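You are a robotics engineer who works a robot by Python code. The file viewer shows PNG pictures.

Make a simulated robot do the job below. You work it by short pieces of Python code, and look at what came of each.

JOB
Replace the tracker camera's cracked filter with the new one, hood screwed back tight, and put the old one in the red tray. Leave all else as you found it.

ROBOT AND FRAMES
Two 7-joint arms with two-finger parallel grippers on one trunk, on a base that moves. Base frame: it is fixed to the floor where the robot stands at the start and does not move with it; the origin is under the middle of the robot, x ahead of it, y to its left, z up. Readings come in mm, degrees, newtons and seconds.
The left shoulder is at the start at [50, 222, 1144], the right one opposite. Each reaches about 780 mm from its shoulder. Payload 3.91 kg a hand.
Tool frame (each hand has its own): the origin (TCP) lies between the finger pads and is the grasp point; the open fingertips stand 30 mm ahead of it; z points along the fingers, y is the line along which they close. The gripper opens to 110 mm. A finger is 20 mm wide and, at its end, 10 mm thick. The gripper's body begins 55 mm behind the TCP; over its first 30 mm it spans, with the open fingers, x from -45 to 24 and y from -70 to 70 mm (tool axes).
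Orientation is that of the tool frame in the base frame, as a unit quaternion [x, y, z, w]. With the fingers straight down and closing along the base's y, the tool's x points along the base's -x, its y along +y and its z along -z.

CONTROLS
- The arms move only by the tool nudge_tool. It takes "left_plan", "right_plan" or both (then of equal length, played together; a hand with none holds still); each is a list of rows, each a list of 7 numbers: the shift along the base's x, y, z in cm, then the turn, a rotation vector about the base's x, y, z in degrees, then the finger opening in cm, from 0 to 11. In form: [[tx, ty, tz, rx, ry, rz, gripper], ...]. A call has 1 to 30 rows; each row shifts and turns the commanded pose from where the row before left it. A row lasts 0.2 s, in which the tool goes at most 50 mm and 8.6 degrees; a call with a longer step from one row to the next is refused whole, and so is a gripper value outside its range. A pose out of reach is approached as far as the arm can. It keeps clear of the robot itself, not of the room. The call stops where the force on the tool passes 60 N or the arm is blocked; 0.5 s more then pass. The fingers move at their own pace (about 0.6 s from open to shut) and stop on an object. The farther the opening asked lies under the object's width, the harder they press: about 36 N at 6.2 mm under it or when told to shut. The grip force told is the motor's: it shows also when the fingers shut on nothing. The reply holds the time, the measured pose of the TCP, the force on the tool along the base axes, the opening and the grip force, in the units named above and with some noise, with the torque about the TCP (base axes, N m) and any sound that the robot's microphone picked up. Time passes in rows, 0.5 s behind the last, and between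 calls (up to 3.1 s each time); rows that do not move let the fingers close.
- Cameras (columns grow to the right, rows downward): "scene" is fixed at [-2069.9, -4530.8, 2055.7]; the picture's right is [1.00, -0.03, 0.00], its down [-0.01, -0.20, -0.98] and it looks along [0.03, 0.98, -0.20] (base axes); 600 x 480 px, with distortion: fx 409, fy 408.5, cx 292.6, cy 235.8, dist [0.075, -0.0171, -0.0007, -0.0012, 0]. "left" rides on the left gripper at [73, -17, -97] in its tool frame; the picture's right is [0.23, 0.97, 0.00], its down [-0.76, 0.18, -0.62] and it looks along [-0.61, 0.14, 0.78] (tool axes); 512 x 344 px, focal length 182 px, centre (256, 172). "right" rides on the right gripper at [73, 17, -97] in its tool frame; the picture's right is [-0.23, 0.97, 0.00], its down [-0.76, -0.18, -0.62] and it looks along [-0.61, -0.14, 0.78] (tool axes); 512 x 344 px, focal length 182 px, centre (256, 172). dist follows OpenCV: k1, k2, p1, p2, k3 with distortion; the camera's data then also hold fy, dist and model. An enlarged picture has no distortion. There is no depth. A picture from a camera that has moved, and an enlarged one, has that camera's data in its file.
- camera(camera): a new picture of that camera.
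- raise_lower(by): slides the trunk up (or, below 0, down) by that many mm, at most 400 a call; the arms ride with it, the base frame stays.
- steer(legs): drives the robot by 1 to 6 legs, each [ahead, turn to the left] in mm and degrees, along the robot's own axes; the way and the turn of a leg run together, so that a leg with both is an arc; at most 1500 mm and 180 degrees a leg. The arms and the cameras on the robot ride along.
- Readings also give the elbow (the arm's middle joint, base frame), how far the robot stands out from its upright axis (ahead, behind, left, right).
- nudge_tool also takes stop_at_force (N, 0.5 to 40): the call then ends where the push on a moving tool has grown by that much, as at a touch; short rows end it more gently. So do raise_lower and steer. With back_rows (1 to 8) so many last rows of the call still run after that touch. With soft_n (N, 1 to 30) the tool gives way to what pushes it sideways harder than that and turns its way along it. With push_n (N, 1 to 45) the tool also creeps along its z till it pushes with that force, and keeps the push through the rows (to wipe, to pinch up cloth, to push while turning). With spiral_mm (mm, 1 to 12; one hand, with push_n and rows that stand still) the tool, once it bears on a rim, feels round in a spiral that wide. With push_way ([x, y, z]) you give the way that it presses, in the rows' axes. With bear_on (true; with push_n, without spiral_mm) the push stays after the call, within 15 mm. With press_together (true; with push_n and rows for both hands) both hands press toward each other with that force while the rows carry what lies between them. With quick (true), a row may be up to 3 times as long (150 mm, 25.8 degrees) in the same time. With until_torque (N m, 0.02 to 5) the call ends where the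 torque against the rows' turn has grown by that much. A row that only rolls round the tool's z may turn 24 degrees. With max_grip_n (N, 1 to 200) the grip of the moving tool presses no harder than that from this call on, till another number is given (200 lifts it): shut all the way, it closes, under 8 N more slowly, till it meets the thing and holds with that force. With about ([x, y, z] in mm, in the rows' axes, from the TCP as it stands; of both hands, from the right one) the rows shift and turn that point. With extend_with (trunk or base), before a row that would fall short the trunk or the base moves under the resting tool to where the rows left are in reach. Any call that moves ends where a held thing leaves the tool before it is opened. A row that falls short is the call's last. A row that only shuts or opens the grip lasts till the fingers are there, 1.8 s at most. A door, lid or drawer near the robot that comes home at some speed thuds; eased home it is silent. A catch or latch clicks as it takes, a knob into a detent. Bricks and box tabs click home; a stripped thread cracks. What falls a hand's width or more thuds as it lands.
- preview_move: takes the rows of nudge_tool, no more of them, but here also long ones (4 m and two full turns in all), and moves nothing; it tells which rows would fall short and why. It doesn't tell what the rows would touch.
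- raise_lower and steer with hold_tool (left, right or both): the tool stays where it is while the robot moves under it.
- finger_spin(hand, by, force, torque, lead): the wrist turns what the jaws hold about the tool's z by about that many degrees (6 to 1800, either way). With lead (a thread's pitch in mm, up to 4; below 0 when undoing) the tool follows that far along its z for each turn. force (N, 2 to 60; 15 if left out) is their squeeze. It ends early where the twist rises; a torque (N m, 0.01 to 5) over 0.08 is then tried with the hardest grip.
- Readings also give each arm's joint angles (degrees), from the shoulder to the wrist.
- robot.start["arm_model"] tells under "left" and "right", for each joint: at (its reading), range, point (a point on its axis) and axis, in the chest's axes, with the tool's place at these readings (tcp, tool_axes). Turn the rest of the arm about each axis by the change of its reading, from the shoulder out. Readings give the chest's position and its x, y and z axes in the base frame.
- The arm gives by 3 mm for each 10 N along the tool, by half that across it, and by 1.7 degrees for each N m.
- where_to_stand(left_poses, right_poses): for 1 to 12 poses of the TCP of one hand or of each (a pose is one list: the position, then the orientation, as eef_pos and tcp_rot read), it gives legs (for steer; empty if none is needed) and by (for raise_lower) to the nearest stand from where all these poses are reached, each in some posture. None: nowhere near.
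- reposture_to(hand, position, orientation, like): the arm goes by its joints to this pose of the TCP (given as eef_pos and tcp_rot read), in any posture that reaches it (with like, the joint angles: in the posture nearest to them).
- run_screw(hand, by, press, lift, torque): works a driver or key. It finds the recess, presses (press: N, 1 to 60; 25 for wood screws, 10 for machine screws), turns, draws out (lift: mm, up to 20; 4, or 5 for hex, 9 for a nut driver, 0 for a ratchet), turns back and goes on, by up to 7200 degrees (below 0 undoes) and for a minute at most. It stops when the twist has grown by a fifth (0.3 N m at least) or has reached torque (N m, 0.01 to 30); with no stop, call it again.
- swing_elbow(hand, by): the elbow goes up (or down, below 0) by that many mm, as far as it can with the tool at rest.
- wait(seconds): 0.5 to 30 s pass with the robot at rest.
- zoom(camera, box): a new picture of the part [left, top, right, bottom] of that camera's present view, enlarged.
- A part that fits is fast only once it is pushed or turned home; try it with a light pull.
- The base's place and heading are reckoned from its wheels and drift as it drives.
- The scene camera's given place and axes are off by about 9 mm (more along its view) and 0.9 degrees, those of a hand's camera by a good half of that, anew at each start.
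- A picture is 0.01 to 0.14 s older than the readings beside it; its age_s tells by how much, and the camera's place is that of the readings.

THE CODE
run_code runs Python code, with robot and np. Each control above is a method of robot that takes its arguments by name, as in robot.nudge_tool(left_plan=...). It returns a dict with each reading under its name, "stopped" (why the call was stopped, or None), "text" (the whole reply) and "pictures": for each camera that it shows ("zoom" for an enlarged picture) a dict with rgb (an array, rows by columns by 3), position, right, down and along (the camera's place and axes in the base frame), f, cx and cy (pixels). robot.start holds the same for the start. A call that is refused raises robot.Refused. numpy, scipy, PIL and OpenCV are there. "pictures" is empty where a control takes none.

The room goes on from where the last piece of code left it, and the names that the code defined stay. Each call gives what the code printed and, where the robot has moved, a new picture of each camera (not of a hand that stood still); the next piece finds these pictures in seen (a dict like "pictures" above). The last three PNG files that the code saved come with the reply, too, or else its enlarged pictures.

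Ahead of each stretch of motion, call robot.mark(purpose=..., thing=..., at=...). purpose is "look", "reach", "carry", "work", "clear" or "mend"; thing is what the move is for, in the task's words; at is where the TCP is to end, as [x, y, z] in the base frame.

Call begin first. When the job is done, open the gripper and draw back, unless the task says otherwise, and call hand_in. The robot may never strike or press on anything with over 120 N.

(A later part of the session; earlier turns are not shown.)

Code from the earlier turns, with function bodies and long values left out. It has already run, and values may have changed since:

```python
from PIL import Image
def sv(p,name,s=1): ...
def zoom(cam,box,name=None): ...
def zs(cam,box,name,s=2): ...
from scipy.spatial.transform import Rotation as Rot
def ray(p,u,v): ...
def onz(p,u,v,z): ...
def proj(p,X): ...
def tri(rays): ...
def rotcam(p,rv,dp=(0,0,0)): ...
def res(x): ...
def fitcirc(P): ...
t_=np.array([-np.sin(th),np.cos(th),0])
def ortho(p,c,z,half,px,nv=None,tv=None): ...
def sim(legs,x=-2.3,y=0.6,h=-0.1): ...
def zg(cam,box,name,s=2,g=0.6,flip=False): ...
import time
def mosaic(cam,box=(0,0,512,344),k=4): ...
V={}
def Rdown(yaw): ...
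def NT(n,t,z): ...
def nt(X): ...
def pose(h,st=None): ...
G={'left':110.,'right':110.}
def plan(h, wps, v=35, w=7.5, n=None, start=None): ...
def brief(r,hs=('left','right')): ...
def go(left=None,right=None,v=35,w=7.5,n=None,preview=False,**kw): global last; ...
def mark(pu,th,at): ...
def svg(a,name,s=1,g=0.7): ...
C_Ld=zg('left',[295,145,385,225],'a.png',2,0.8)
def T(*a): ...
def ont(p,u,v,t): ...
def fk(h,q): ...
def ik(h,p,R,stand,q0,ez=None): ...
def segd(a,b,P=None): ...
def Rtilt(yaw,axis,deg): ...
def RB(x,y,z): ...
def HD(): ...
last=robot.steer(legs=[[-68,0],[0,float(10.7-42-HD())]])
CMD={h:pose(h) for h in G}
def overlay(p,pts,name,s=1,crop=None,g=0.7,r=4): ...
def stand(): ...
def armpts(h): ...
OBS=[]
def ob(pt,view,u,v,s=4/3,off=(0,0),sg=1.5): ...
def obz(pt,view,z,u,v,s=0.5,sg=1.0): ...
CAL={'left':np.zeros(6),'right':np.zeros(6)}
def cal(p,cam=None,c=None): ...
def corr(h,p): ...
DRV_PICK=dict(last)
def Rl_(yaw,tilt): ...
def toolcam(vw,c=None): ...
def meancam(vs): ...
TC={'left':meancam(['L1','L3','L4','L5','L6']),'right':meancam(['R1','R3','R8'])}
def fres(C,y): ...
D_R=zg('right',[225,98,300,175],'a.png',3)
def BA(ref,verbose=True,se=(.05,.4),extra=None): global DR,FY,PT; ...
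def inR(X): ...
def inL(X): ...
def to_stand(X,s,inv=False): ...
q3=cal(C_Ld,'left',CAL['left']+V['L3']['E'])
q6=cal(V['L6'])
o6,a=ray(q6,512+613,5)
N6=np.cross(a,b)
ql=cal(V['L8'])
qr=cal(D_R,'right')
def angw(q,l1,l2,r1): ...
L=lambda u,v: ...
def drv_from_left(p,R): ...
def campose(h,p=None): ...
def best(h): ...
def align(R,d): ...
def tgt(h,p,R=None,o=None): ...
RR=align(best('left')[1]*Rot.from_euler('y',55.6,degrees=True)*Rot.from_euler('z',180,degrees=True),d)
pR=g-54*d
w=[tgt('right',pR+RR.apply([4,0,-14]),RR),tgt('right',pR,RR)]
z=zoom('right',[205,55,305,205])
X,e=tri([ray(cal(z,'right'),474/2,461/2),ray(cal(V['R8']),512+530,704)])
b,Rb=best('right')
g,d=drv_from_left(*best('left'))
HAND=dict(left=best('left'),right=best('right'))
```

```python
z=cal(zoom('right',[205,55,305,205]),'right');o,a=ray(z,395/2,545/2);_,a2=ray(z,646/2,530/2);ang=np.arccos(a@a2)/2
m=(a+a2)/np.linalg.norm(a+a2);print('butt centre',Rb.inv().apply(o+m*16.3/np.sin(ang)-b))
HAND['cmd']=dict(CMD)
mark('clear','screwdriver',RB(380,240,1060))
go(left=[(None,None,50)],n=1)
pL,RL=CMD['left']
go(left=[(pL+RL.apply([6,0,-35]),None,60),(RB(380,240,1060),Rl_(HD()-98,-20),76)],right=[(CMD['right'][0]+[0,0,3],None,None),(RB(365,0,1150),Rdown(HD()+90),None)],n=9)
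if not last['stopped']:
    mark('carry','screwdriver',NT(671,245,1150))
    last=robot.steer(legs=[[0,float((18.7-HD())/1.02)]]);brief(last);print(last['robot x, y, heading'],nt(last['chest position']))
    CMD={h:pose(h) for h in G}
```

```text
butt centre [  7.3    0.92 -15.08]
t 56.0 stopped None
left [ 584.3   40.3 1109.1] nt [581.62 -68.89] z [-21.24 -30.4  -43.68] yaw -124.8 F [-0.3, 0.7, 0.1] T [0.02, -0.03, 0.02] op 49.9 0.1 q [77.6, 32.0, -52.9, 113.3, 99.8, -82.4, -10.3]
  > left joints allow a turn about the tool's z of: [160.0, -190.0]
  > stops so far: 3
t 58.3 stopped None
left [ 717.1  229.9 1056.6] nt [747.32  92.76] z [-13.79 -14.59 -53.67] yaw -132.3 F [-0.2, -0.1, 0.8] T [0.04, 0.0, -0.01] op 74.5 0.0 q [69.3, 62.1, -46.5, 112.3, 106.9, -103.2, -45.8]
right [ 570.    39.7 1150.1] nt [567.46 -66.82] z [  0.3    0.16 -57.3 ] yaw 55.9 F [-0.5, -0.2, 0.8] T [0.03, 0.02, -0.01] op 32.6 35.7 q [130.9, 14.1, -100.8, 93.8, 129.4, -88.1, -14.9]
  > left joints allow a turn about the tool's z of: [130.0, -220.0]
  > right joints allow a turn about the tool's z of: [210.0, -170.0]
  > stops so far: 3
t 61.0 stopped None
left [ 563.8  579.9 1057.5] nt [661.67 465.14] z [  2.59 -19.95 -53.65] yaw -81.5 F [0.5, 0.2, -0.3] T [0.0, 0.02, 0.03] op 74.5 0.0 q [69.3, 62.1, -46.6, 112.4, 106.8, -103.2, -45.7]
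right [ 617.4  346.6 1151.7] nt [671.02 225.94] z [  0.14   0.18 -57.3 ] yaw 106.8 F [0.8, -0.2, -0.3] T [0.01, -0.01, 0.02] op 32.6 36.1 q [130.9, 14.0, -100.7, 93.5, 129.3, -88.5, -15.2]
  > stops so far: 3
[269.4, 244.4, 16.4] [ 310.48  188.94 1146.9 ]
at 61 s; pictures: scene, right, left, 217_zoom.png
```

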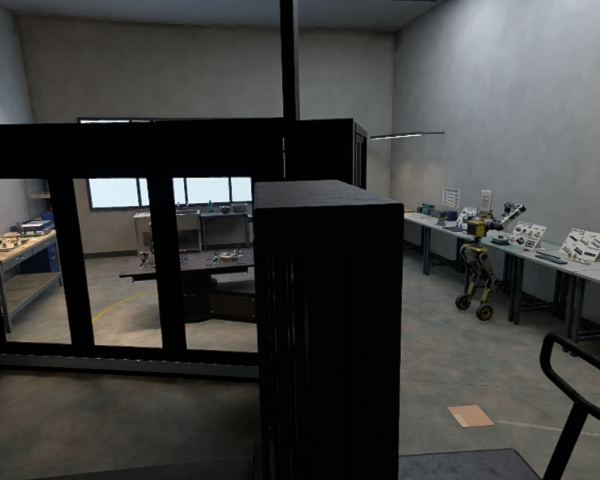

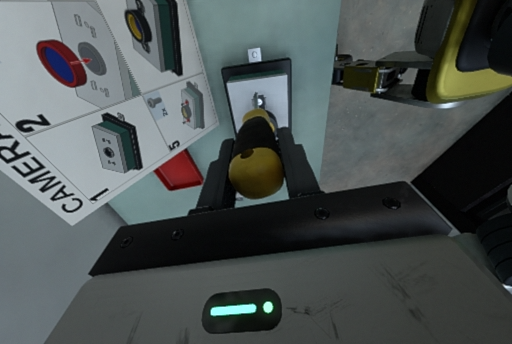

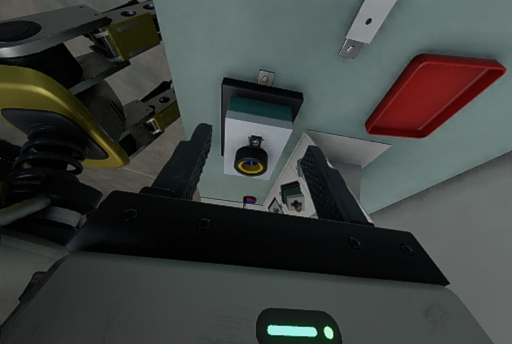

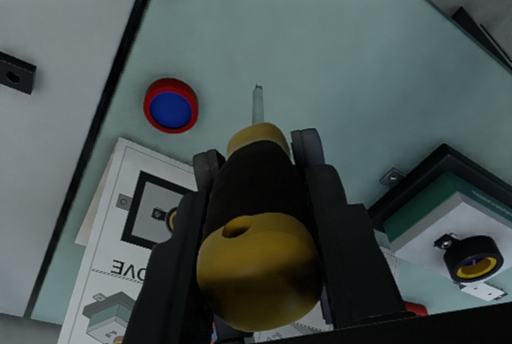

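```python
def view(name,cam,box,sd,k=4):
    V[name]=mosaic(cam,box,k);V[name].update(st=last,stand=sd);V[name]['box']=box;V[name]['k']=k;return V[name]
def show(name,file,pts=(),s=1,g=0.7):
    p=V[name];overlay(cal(p),pts,file,s,[b*p['k'] for b in p['box']],g)
view('R9','right',(192,30,320,202),3);view('L9','left',(192,0,448,215),3)
b,Rb=best('right')
show('R9','a.png',[PT['sR'],PT['pFR']]+[b+Rb.apply([0,0,s]) for s in(-30,163,175)],2)
show('L9','b.png',list(PT.values()),1.25)
zg('scene',[495,210,520,245],'c.png');
```

```text
at 61 s; pictures: a.png, b.png, c.png
```

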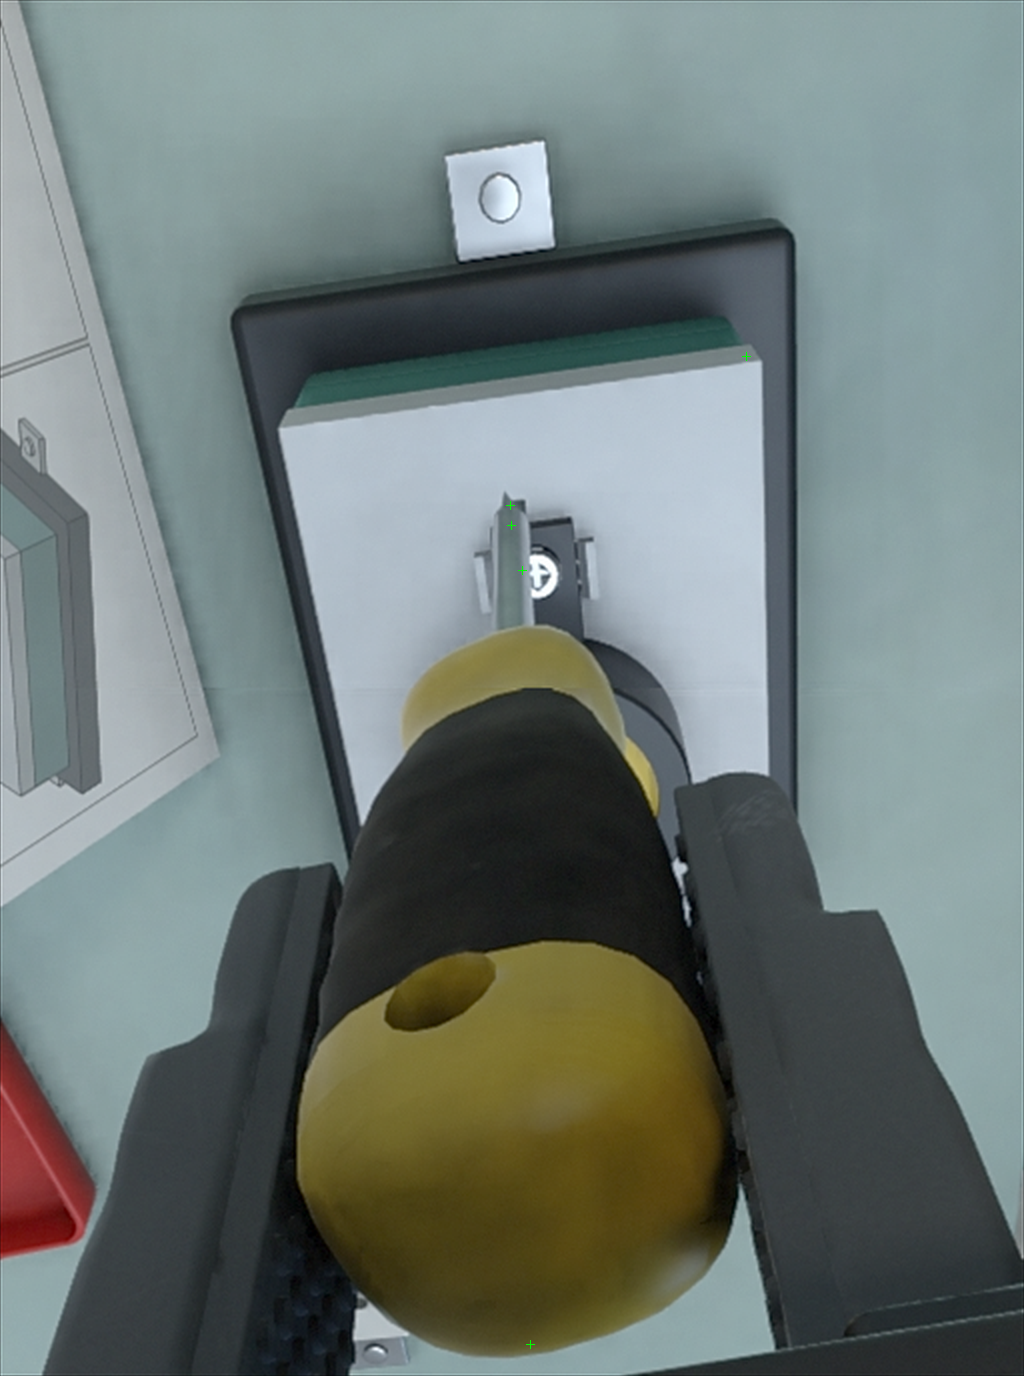

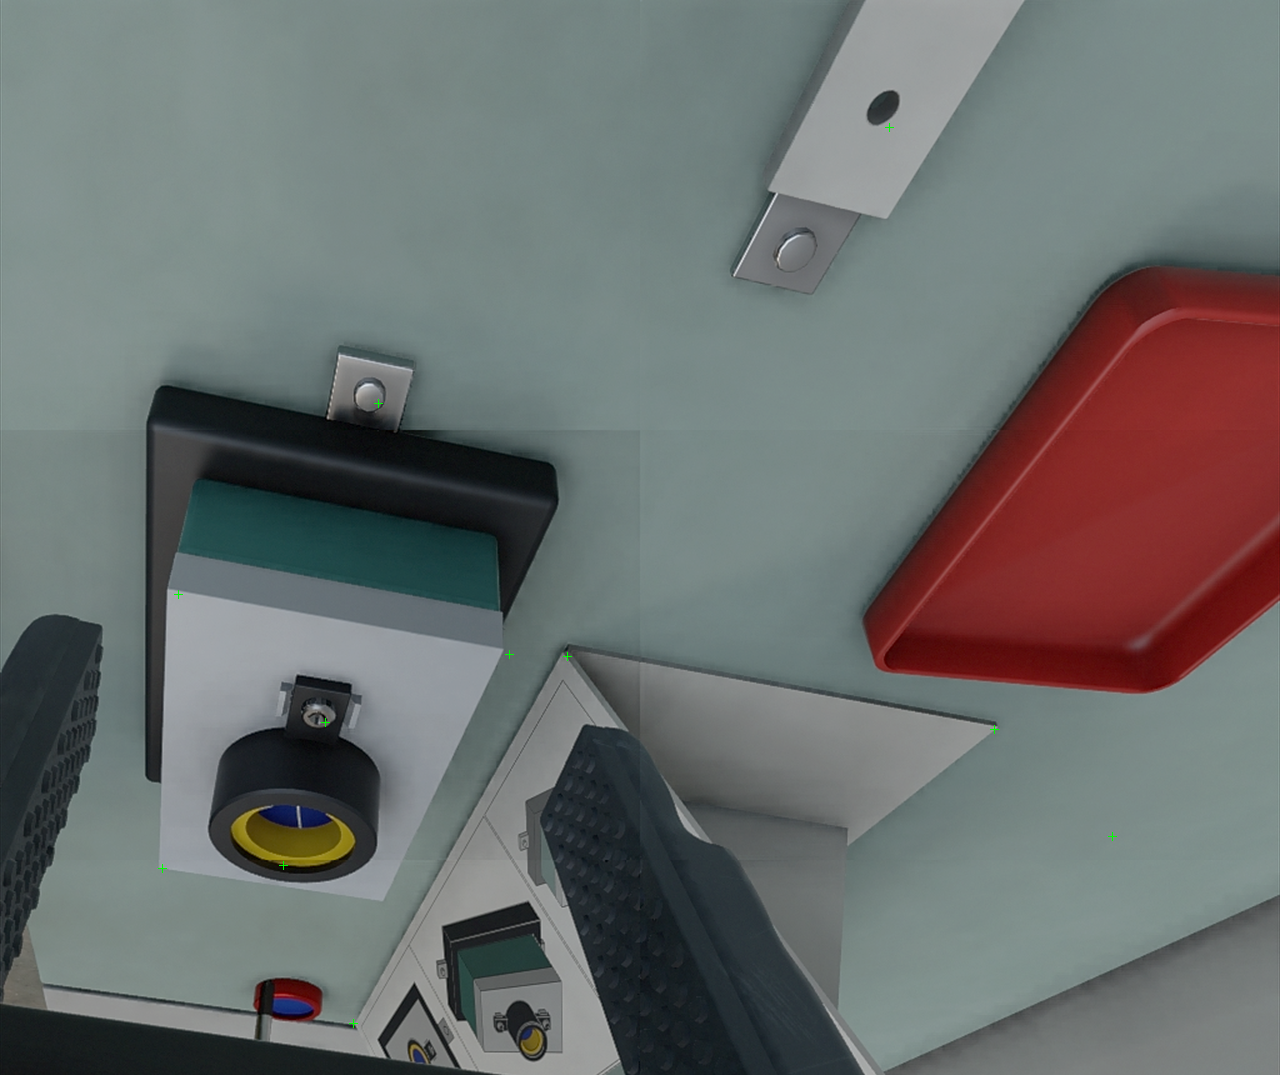

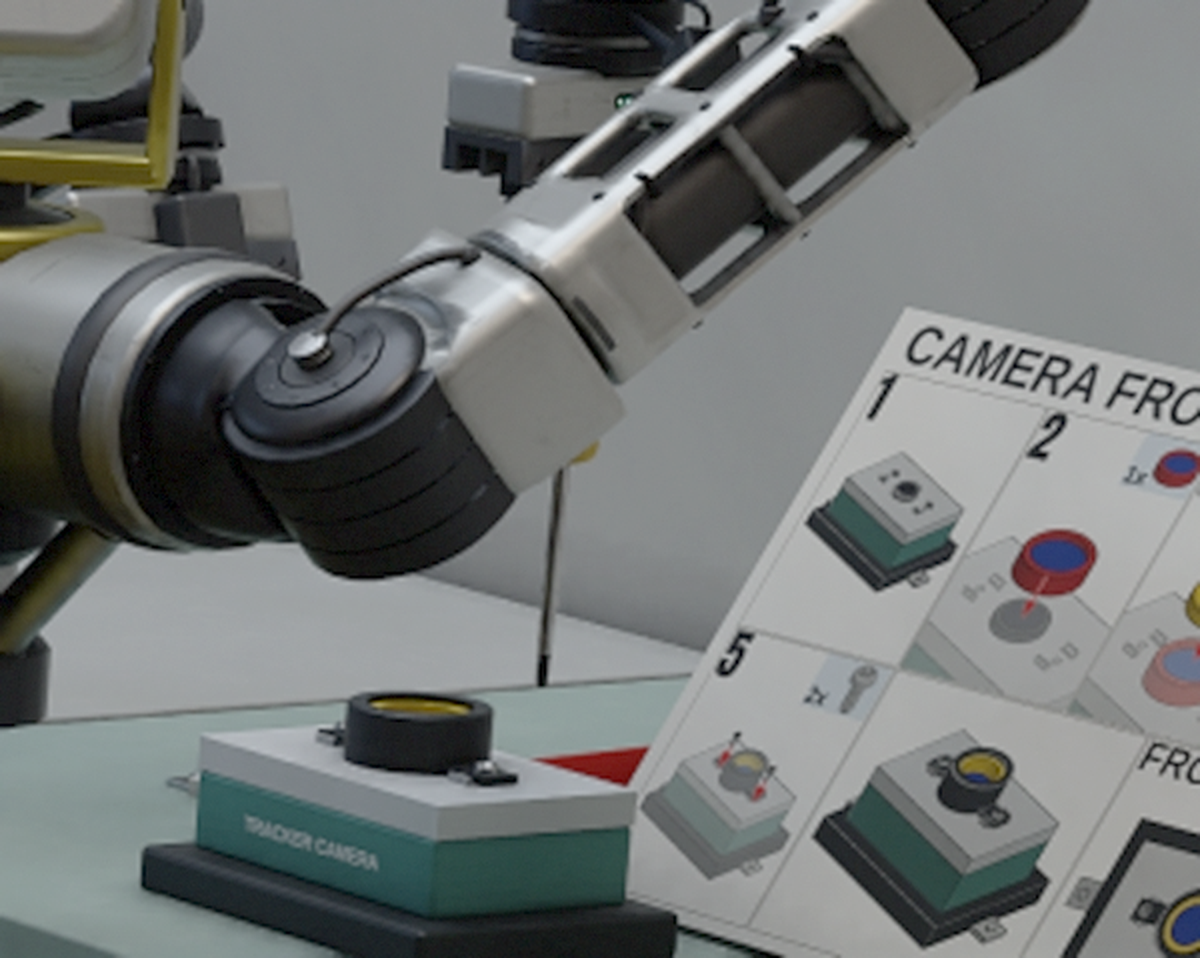

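```python
def obs(vw,s,**kw):
    p=V[vw]
    for pt,(u,v) in kw.items(): ob(pt,vw,u,v,1/s,(p['box'][0]*p['k'],p['box'][1]*p['k']))
obs('R9',2,sR=(538,575),pFR=(761,361),pBR=(278,429),cL=(220,756))
obs('L9',1.25,h1=(883,107),bolt=(369,398),pFL=(168,588),pBL=(503,648),pFR=(159,868),pBR=(383,900),sL=(317,718),foot=(996,725),cR=(355,1026))
ob('pBR','R1',797,320)
BA(3,True)
E_L=zg('left',[230,187,262,211],'a.png',2);E_R=zg('right',[240,82,272,110],'b.png',2)
```

```text
rms 0.5707952595905093 cost 46.34795508778926 {'left': array([-0.03,  0.15,  0.56, -3.99,  0.26,  0.8 ]), 'right': array([-0.16,  0.26,  0.25, -1.2 ,  0.9 , -2.4 ])} sd [0.08 0.07 0.06 0.2  0.36 0.58 0.1  0.06 0.06 0.17 0.36 0.6 ] {1: array([ 2.65, -3.84, -0.57]), 2: array([ 2.97, -1.33, -0.39]), 3: array([0., 0., 0.])}
  out ('pFR', 'R8') [2.28 2.19]
bolt [668.62 406.49 856.6 ]
cL [767.44 317.95 853.74]
cR [ 769.45 -102.87  854.5 ]
dh [1024.12  298.99  880.45]
foot [958.84 319.14 850.87]
h1 [767.86 499.54 857.75]
h2 [768.08 539.27 857.78]
pBL [718.18 379.5  923.29]
pBR [719.25 219.49 922.87]
pFL [619.01 378.56 923.2 ]
pFR [619.41 219.24 923.15]
sL [668.91 345.3  932.6 ]
sR [668.92 253.17 932.57]
tFL [518.98 716.46 847.24]
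L1 [ 0.01  0.03 -0.    0.23 -0.03  0.13]
L3 [ 0.01 -0.04  0.05 -0.24 -0.2  -0.09]
L4 [ 0.01  0.01 -0.01 -0.01 -0.07 -0.05]
L5 [ 0.02  0.   -0.03  0.1  -0.24  0.2 ]
L6 [-0.   -0.01  0.   -0.21 -0.   -0.02]
L9 [ 0.02 -0.01 -0.01 -0.15 -0.11  0.09]
R1 [-0.03 -0.01 -0.04 -0.45  0.42  0.02]
R3 [-0.    0.01  0.01  0.11  0.07 -0.04]
R8 [-0.02  0.03  0.03  0.27  0.26 -0.07]
R9 [-0.   -0.01 -0.   -0.15  0.04  0.04]
at 61 s; pictures: a.png, b.png
```

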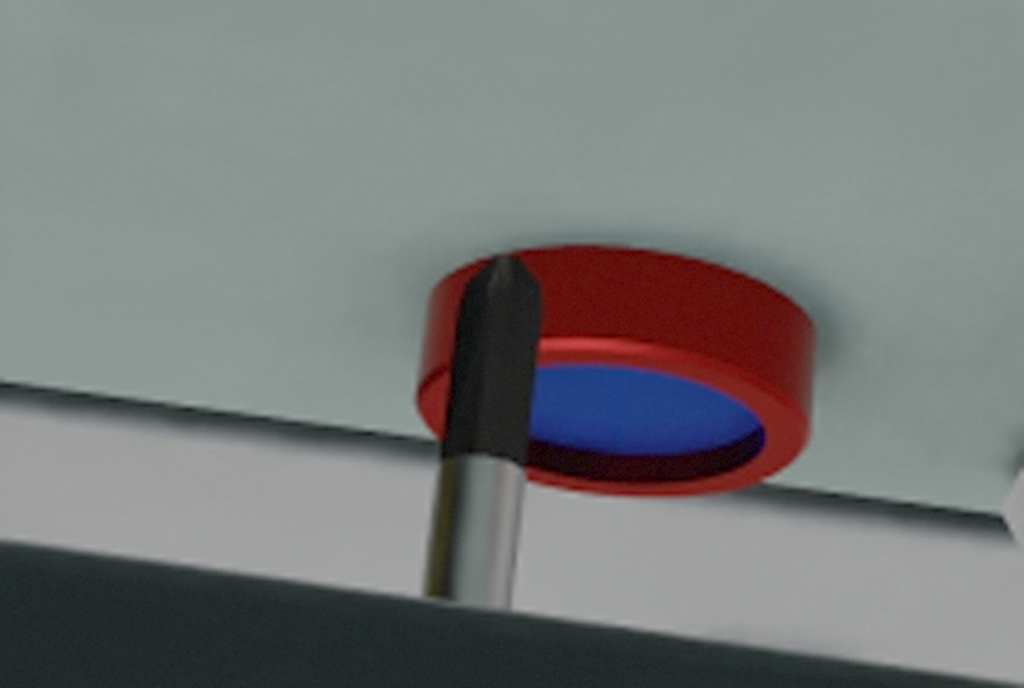

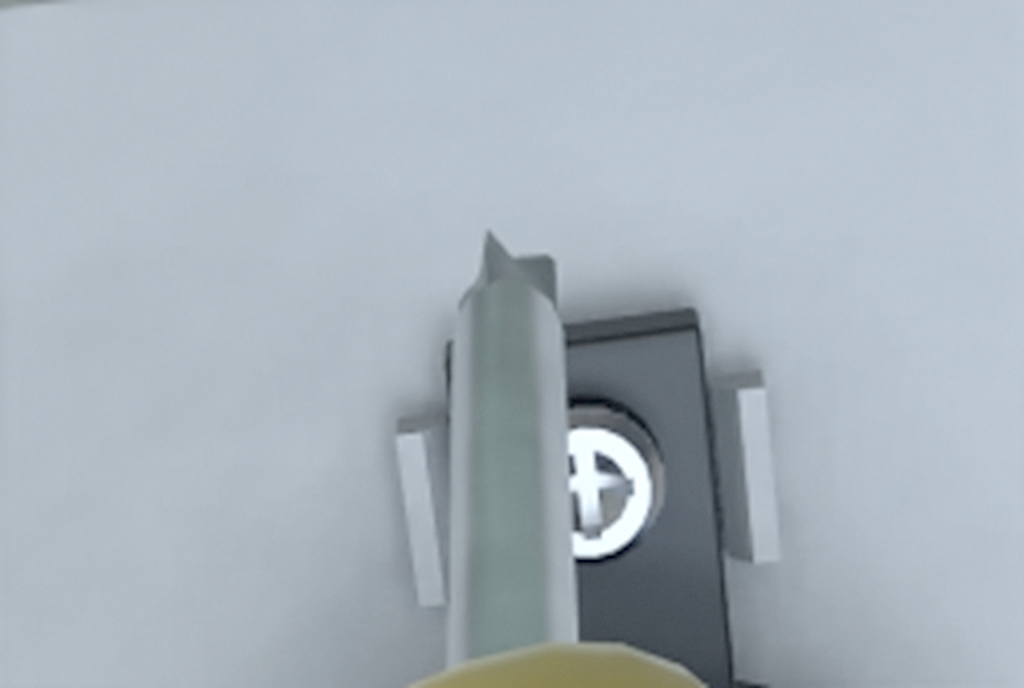

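```python
ql=cal(E_L,'left',CAL['left']+V['L9']['E']);qr=cal(E_R,'right',CAL['right']+V['R9']['E'])
J,e=tri([ray(ql,483/2,466/2),ray(qr,510/2,330/2)]);b,Rb=best('right');print(nt(J),Rb.inv().apply(J-b),e)
o,dd=ray(ql,505/2,253/2);Tp,e=tri([(o,dd),(J,Rb.apply([0,0,1]))]);print(nt(Tp),Rb.inv().apply(Tp-b),e)
c,Rc=campose('right');print(c-b,Rc.inv().apply(Tp-c))
TIP=Rc.inv().apply(Tp-c)
# shaft axis plane seen by right cam
for u,v in[(510,330),(513,640)]:
    o,dd=ray(qr,u/2,v/2);o=Rc.inv().apply(o-c);dd=Rc.inv().apply(dd);print(o+dd*(TIP[0]-o[0])/dd[0])
```

```text
[671.83 226.04 987.16] [ -0.08  -0.71 164.61] [0.4, 0.4]
[672.   226.09 971.16] [ -0.08  -0.84 180.61] [0.1, 0.1]
[-0.2  -0.52  0.07] [ -0.54  -1.27 180.68]
[ -0.54  -0.69 164.62]
[ -0.54  -0.85 114.61]
at 61 s; pictures: none, as the robot has not moved
```

```python
z=cal(zoom('right',[135,85,175,118]),'right')
up=NT(0.5,0,0.866);Nn=np.cross(t_,up);o,dd=ray(cal(V['R9']),155*4,101*4);Xc=o+dd*((PT['cL']-o)@Nn)/(dd@Nn)
Image.fromarray(ortho(z,Xc,Xc[2],22,18,up,t_)).save('c.png')
def tipnow(): c,Rc=campose('right');return c+Rc.apply(TIP)
Rs=Rdown(107);ps=PT['sR']+[0,0,6]-Rs.apply(TIP)
mark('reach','hood screw',ps)
go(right=[tgt('right',ps+NT(0,-6,14),Rs),tgt('right',ps,Rs)],n=5)
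print('tip-screw',nt(tipnow()-PT['sR']))
z=zoom('right',[240,82,272,110]);overlay(cal(z,'right'),[tipnow(),PT['sR']],'a.png',2,r=8)
```

```text
t 62.4 stopped None
right [ 610.1  373.8 1118.7] nt [668.89 254.03] z [  0.07   0.09 -57.3 ] yaw 106.8 F [-0.3, -0.2, -1.2] T [0.0, -0.04, 0.01] op 32.6 36.0 q [127.5, 9.4, -101.6, 93.4, 126.7, -84.4, -12.1]
  > right joints allow a turn about the tool's z of: [210.0, -170.0]
  > stops so far: 3
tip-screw [-0.7   0.04  4.87]
at 62 s; pictures: scene, right, c.png, a.png
```

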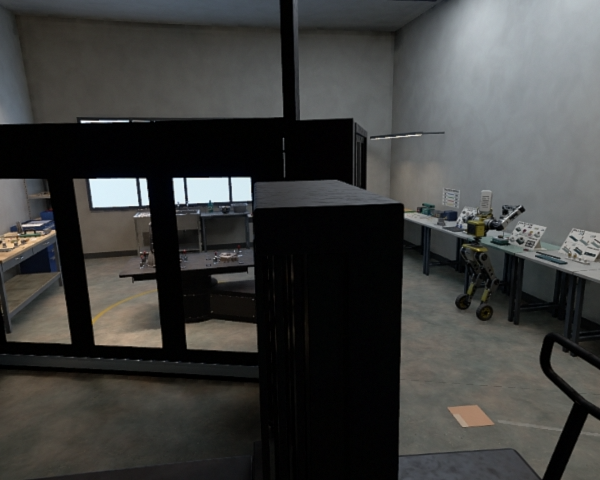

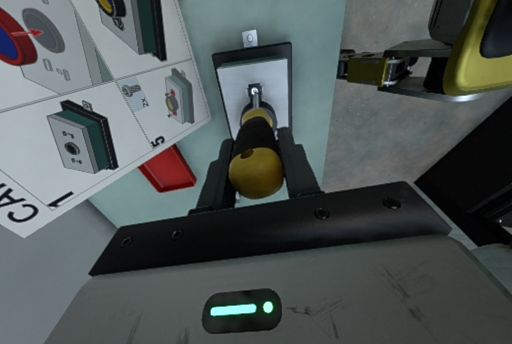

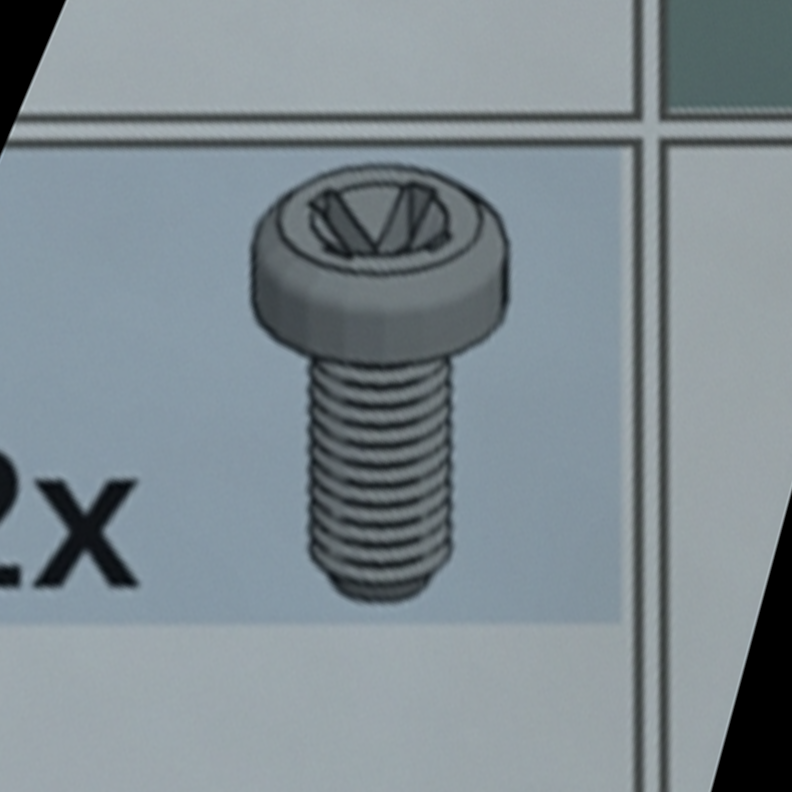

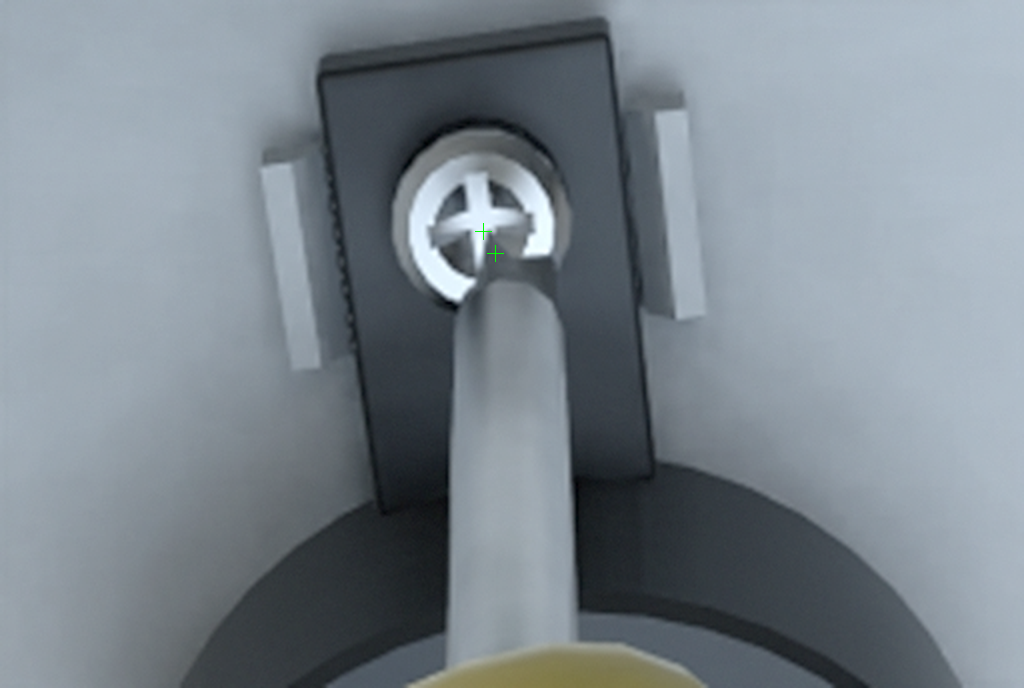

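```python
mark('work','hood screw',ps)
last=robot.run_screw(hand='right',by=-3240,press=12,lift=4);brief(last,['right']);CMD['right']=pose('right')
print('tip-screw',nt(tipnow()-PT['sR']))
z=zoom('right',[215,65,300,122]);overlay(cal(z,'right'),[tipnow(),PT['sR']],'a.png',2,r=8)
zg('scene',[493,228,517,246],'c.png');
```

```text
t 119.6 stopped None
right [ 610.4  372.7 1116. ] nt [668.98 252.89] z [  0.2    0.11 -57.3 ] yaw -124.1 F [-0.4, 0.1, -0.8] T [-0.01, 0.01, -0.03] op 32.5 35.9 q [99.3, 7.4, -69.7, 93.4, 101.0, -110.5, -129.9]
  > stops so far: 3
  > turned: -888.0
tip-screw [ 1.96 -1.    3.15]
at 120 s; pictures: scene, right, a.png, c.png
```

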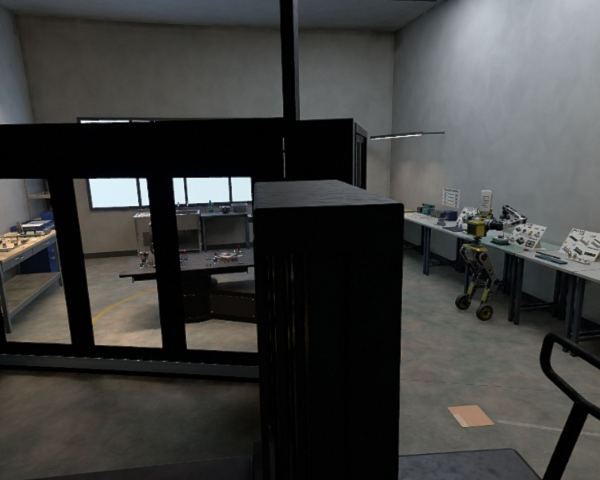

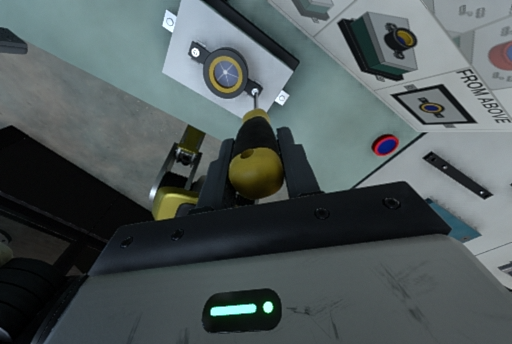

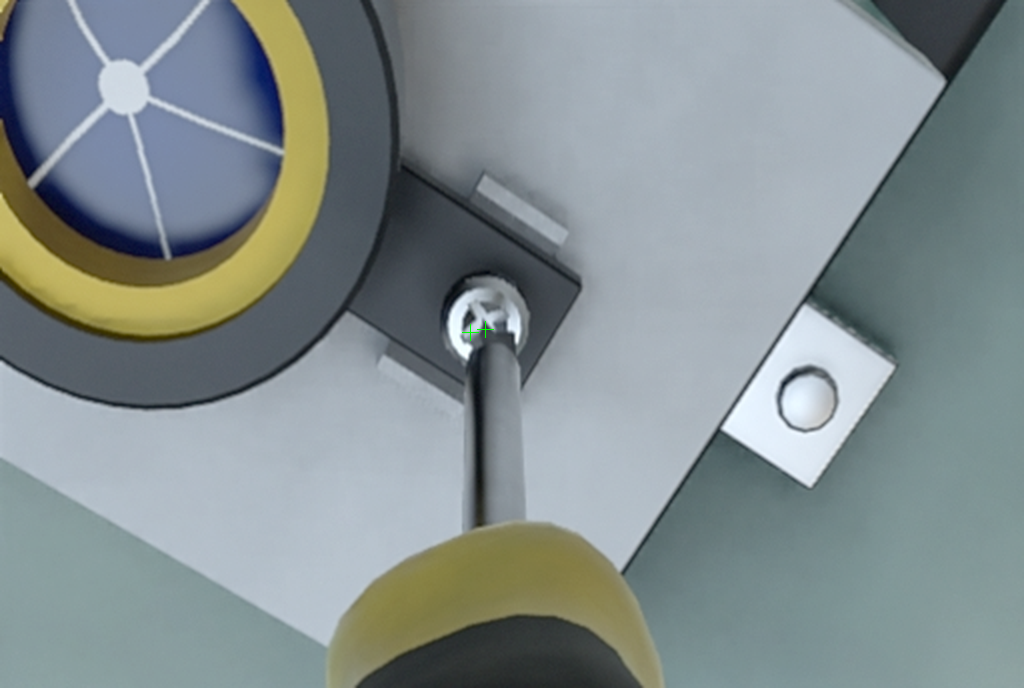

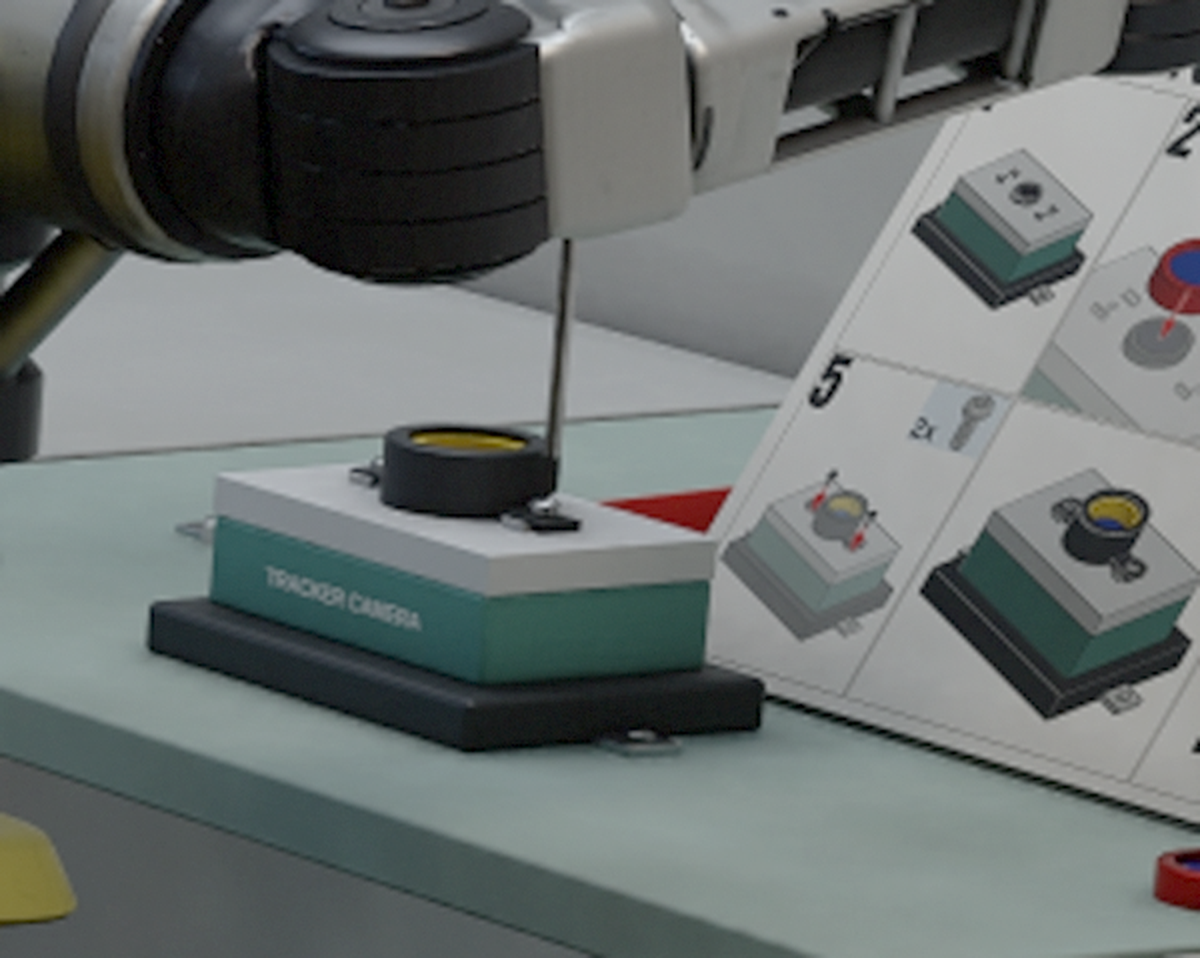

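```python
def rs(by,scr,**kw):
    global last
    t0=time.time();kw={'press':10,'lift':4,**kw}
    last=robot.run_screw(hand='right',by=by,**kw);brief(last,['right']);CMD['right']=pose('right')
    print('tip-screw',nt(tipnow()-PT[scr]),'wall',round(time.time()-t0))
def pics(scr):
    z=zoom('right',[215,65,300,122]);overlay(cal(z,'right'),[tipnow(),PT[scr],PT['pBR'],PT['pFR'],PT['pBL'],PT['pFL']],'a.png',2,r=8)
    p=zoom('scene',[493,228,517,246]);svg(p['rgb'][190:300,150:330],'c.png',6,0.6)
rs(-2350,'sR');pics('sR')
```

```text
t 166.2 stopped None
right [ 611.2  372.2 1118.7] nt [669.68 252.25] z [  0.25  -0.03 -57.3 ] yaw -139.4 F [0.9, 0.2, -1.5] T [0.01, 0.0, 0.0] op 32.5 36.3 q [101.9, 8.0, -72.2, 93.0, 103.2, -108.5, -115.1]
  > stops so far: 3
  > turned: -1000.0
tip-screw [ 1.56 -0.78  4.66] wall 52
at 166 s; pictures: scene, right, a.png, c.png
```

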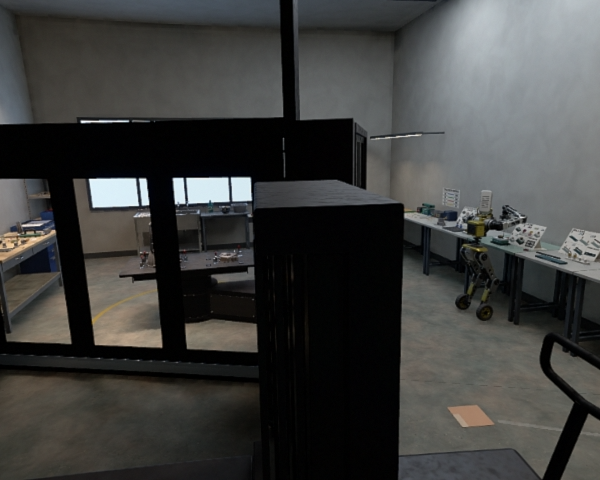

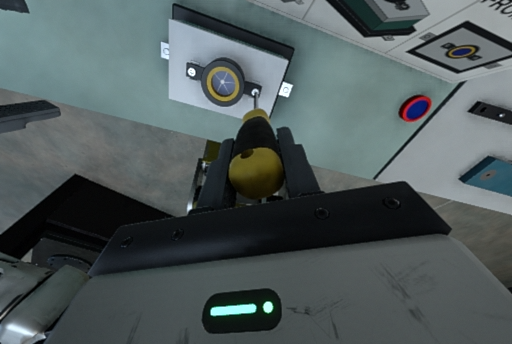

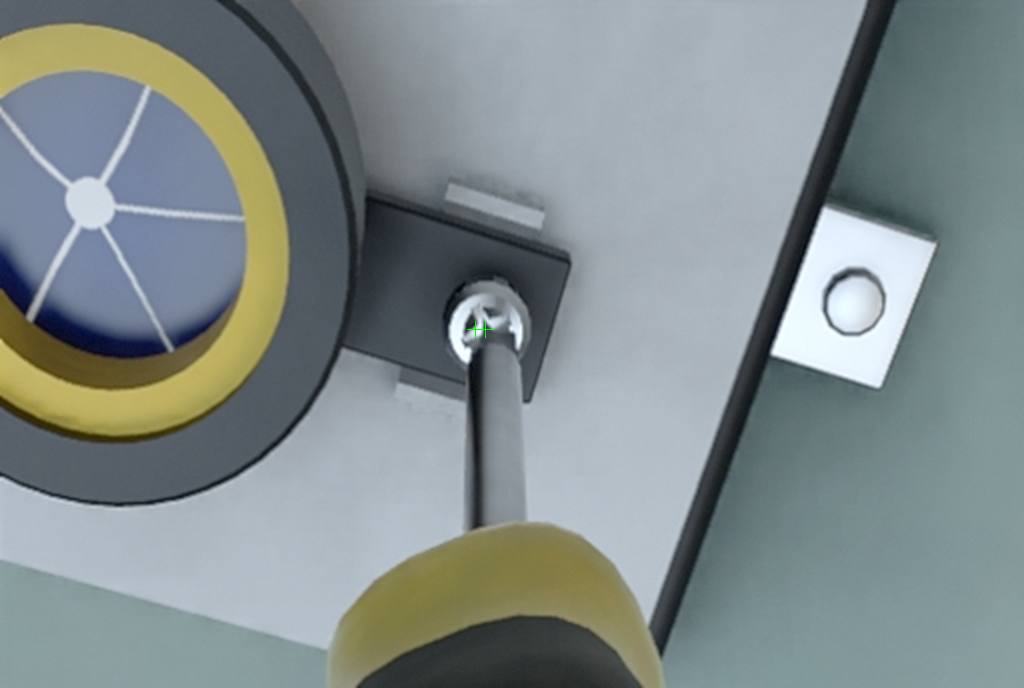

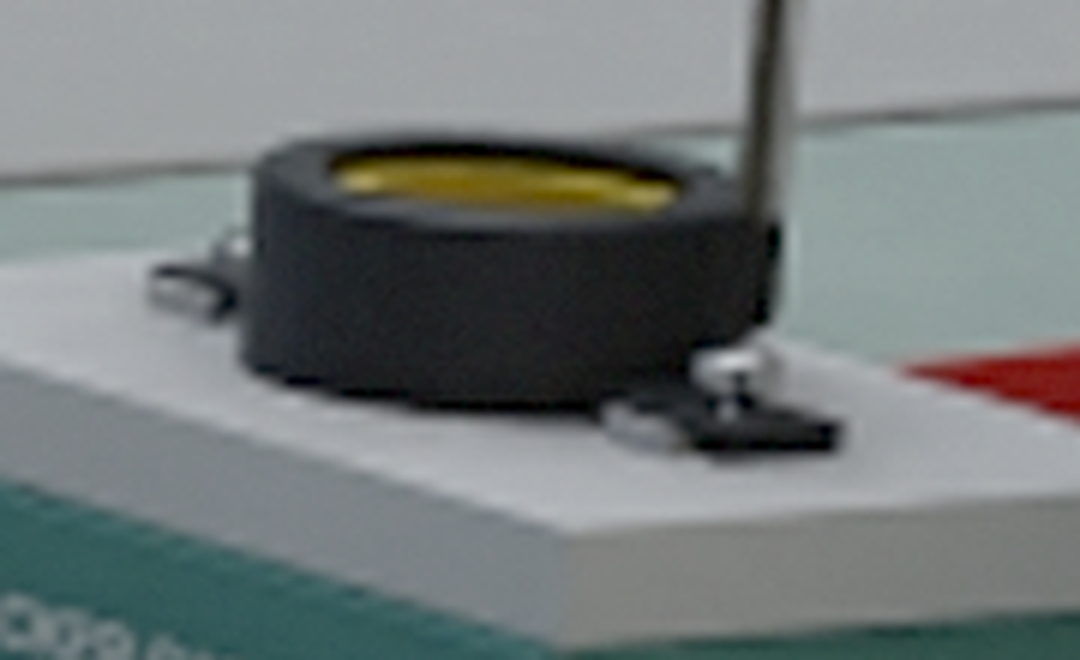

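```python
SH=[]
def scn(N=4):
    a=np.mean([zoom('scene',[493,228,517,246])['rgb'][200:290,165:305].astype(float) for _ in range(N)],0);SH.append(a);return a
scn()
rs(-1100,'sR');pics('sR');scn()
svg(np.hstack([a[:,85:] for a in SH[-2:]]),'c.png',10,0.6)
```

```text
t 200.4 stopped it comes no further out
right [ 609.5  373.8 1118.4] nt [668.3  254.14] z [  0.14  -0.08 -57.3 ] yaw -151.5 F [-0.3, 0.1, -0.3] T [-0.01, 0.03, 0.02] op 32.5 36.1 q [102.7, 8.1, -72.8, 93.0, 104.0, -107.8, -103.0]
  > stops so far: 3
  > turned: -818.0
  > stopped: it comes no further out
tip-screw [-0.08  1.31  5.61] wall 40
at 200 s; pictures: scene, right, a.png, c.png
```

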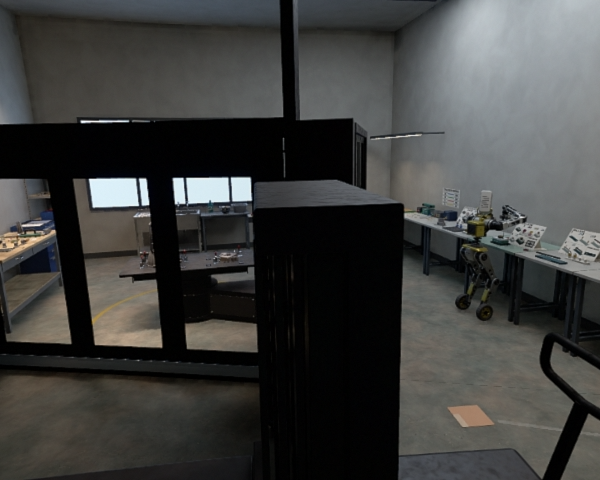

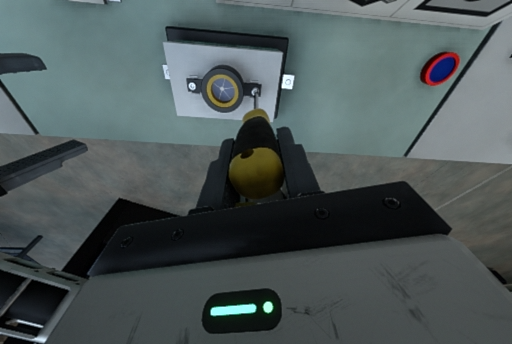

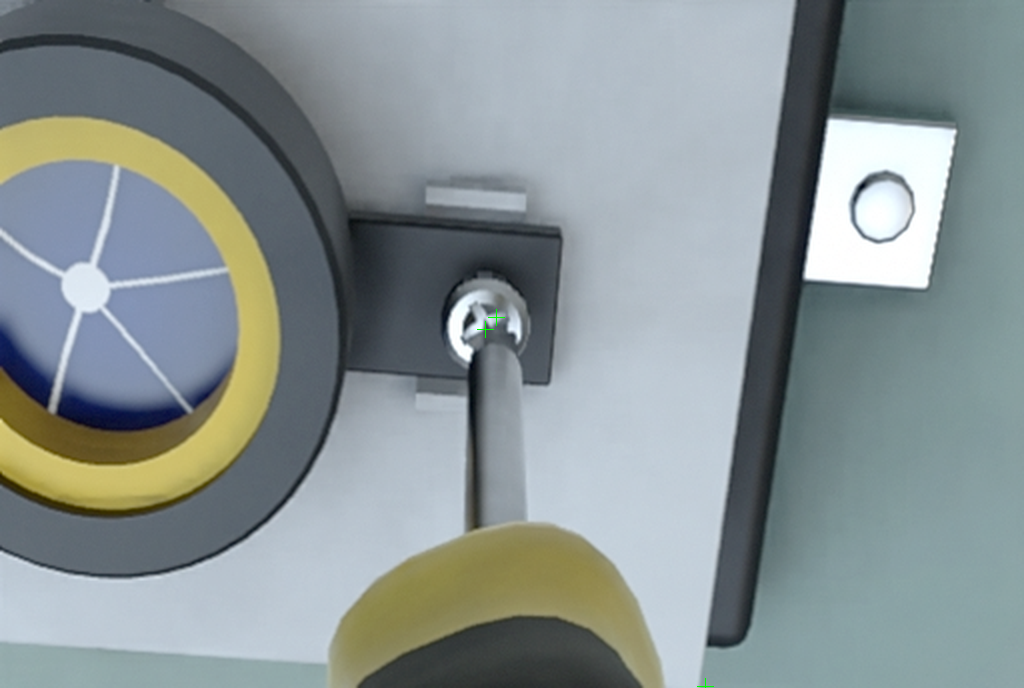

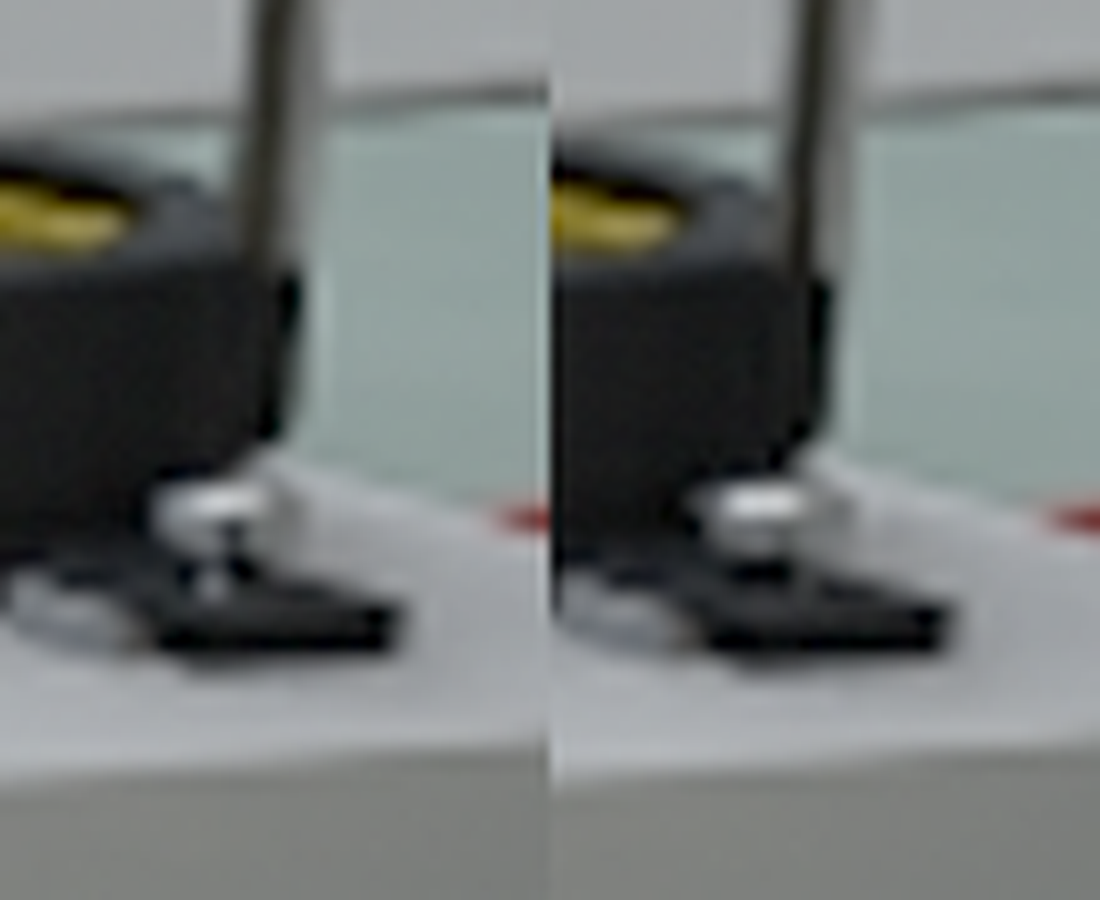

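```python
Rs=Rdown(150);ps=PT['sL']+[0,0,6]-Rs.apply(TIP)
p0,R0_=CMD['right']
mark('reach','hood screw',ps)
go(right=[(p0+[0,0,14],Rdown(-155),None),(p0+NT(0,6,30),Rdown(-168),None),(ps+NT(0,-8,30),Rdown(168),None),(ps,Rs,None)],left=[(NT(670,520,1020),Rl_(-81,-25),None)],n=10)
print('tip-screw',nt(tipnow()-PT['sL']));pics('sL')
u,v=proj(cal(last['pictures']['left'],'left'),PT['sL']);print(u,v);LB=[u-43,v-29,u+43,v+29];LB=[float(a) for a in LB]
z=zoom('left',LB);overlay(cal(z,'left'),[tipnow(),PT['sL']],'b.png',2,r=8)
```

```text
t 202.9 stopped None
left [ 561.8  636.8 1017.8] nt [670.26 521.42] z [  3.94 -23.67 -52.03] yaw -81.0 F [-0.1, 0.8, 0.3] T [-0.02, -0.03, 0.01] op 74.5 0.0 q [60.7, 70.0, -45.5, 105.8, 107.7, -97.2, -61.1]
right [ 592.9  460.5 1120. ] nt [668.09 342.41] z [  0.06   0.22 -57.3 ] yaw 150.3 F [0.7, 0.5, -1.3] T [0.02, 0.01, 0.0] op 32.5 36.3 q [117.0, -7.0, -89.7, 73.2, 116.5, -94.5, -52.3]
  > left joints allow a turn about the tool's z of: [110.0, -230.0]
  > right joints allow a turn about the tool's z of: [250.0, -120.0]
  > stops so far: 3
tip-screw [ 0.43 -3.52  7.12]
Traceback (most recent call last):
  File "code49", line 7, in <module>
    u,v=proj(cal(last['pictures']['left'],'left'),PT['sL']);print(u,v);LB=[u-43,v-29,u+43,v+29];LB=[float(a) for a in LB]
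                 ~~~~~~~~~~~~~~~~^^^^^^^^
KeyError: 'left'
at 203 s; pictures: scene, right, left, a.png, c.png
```

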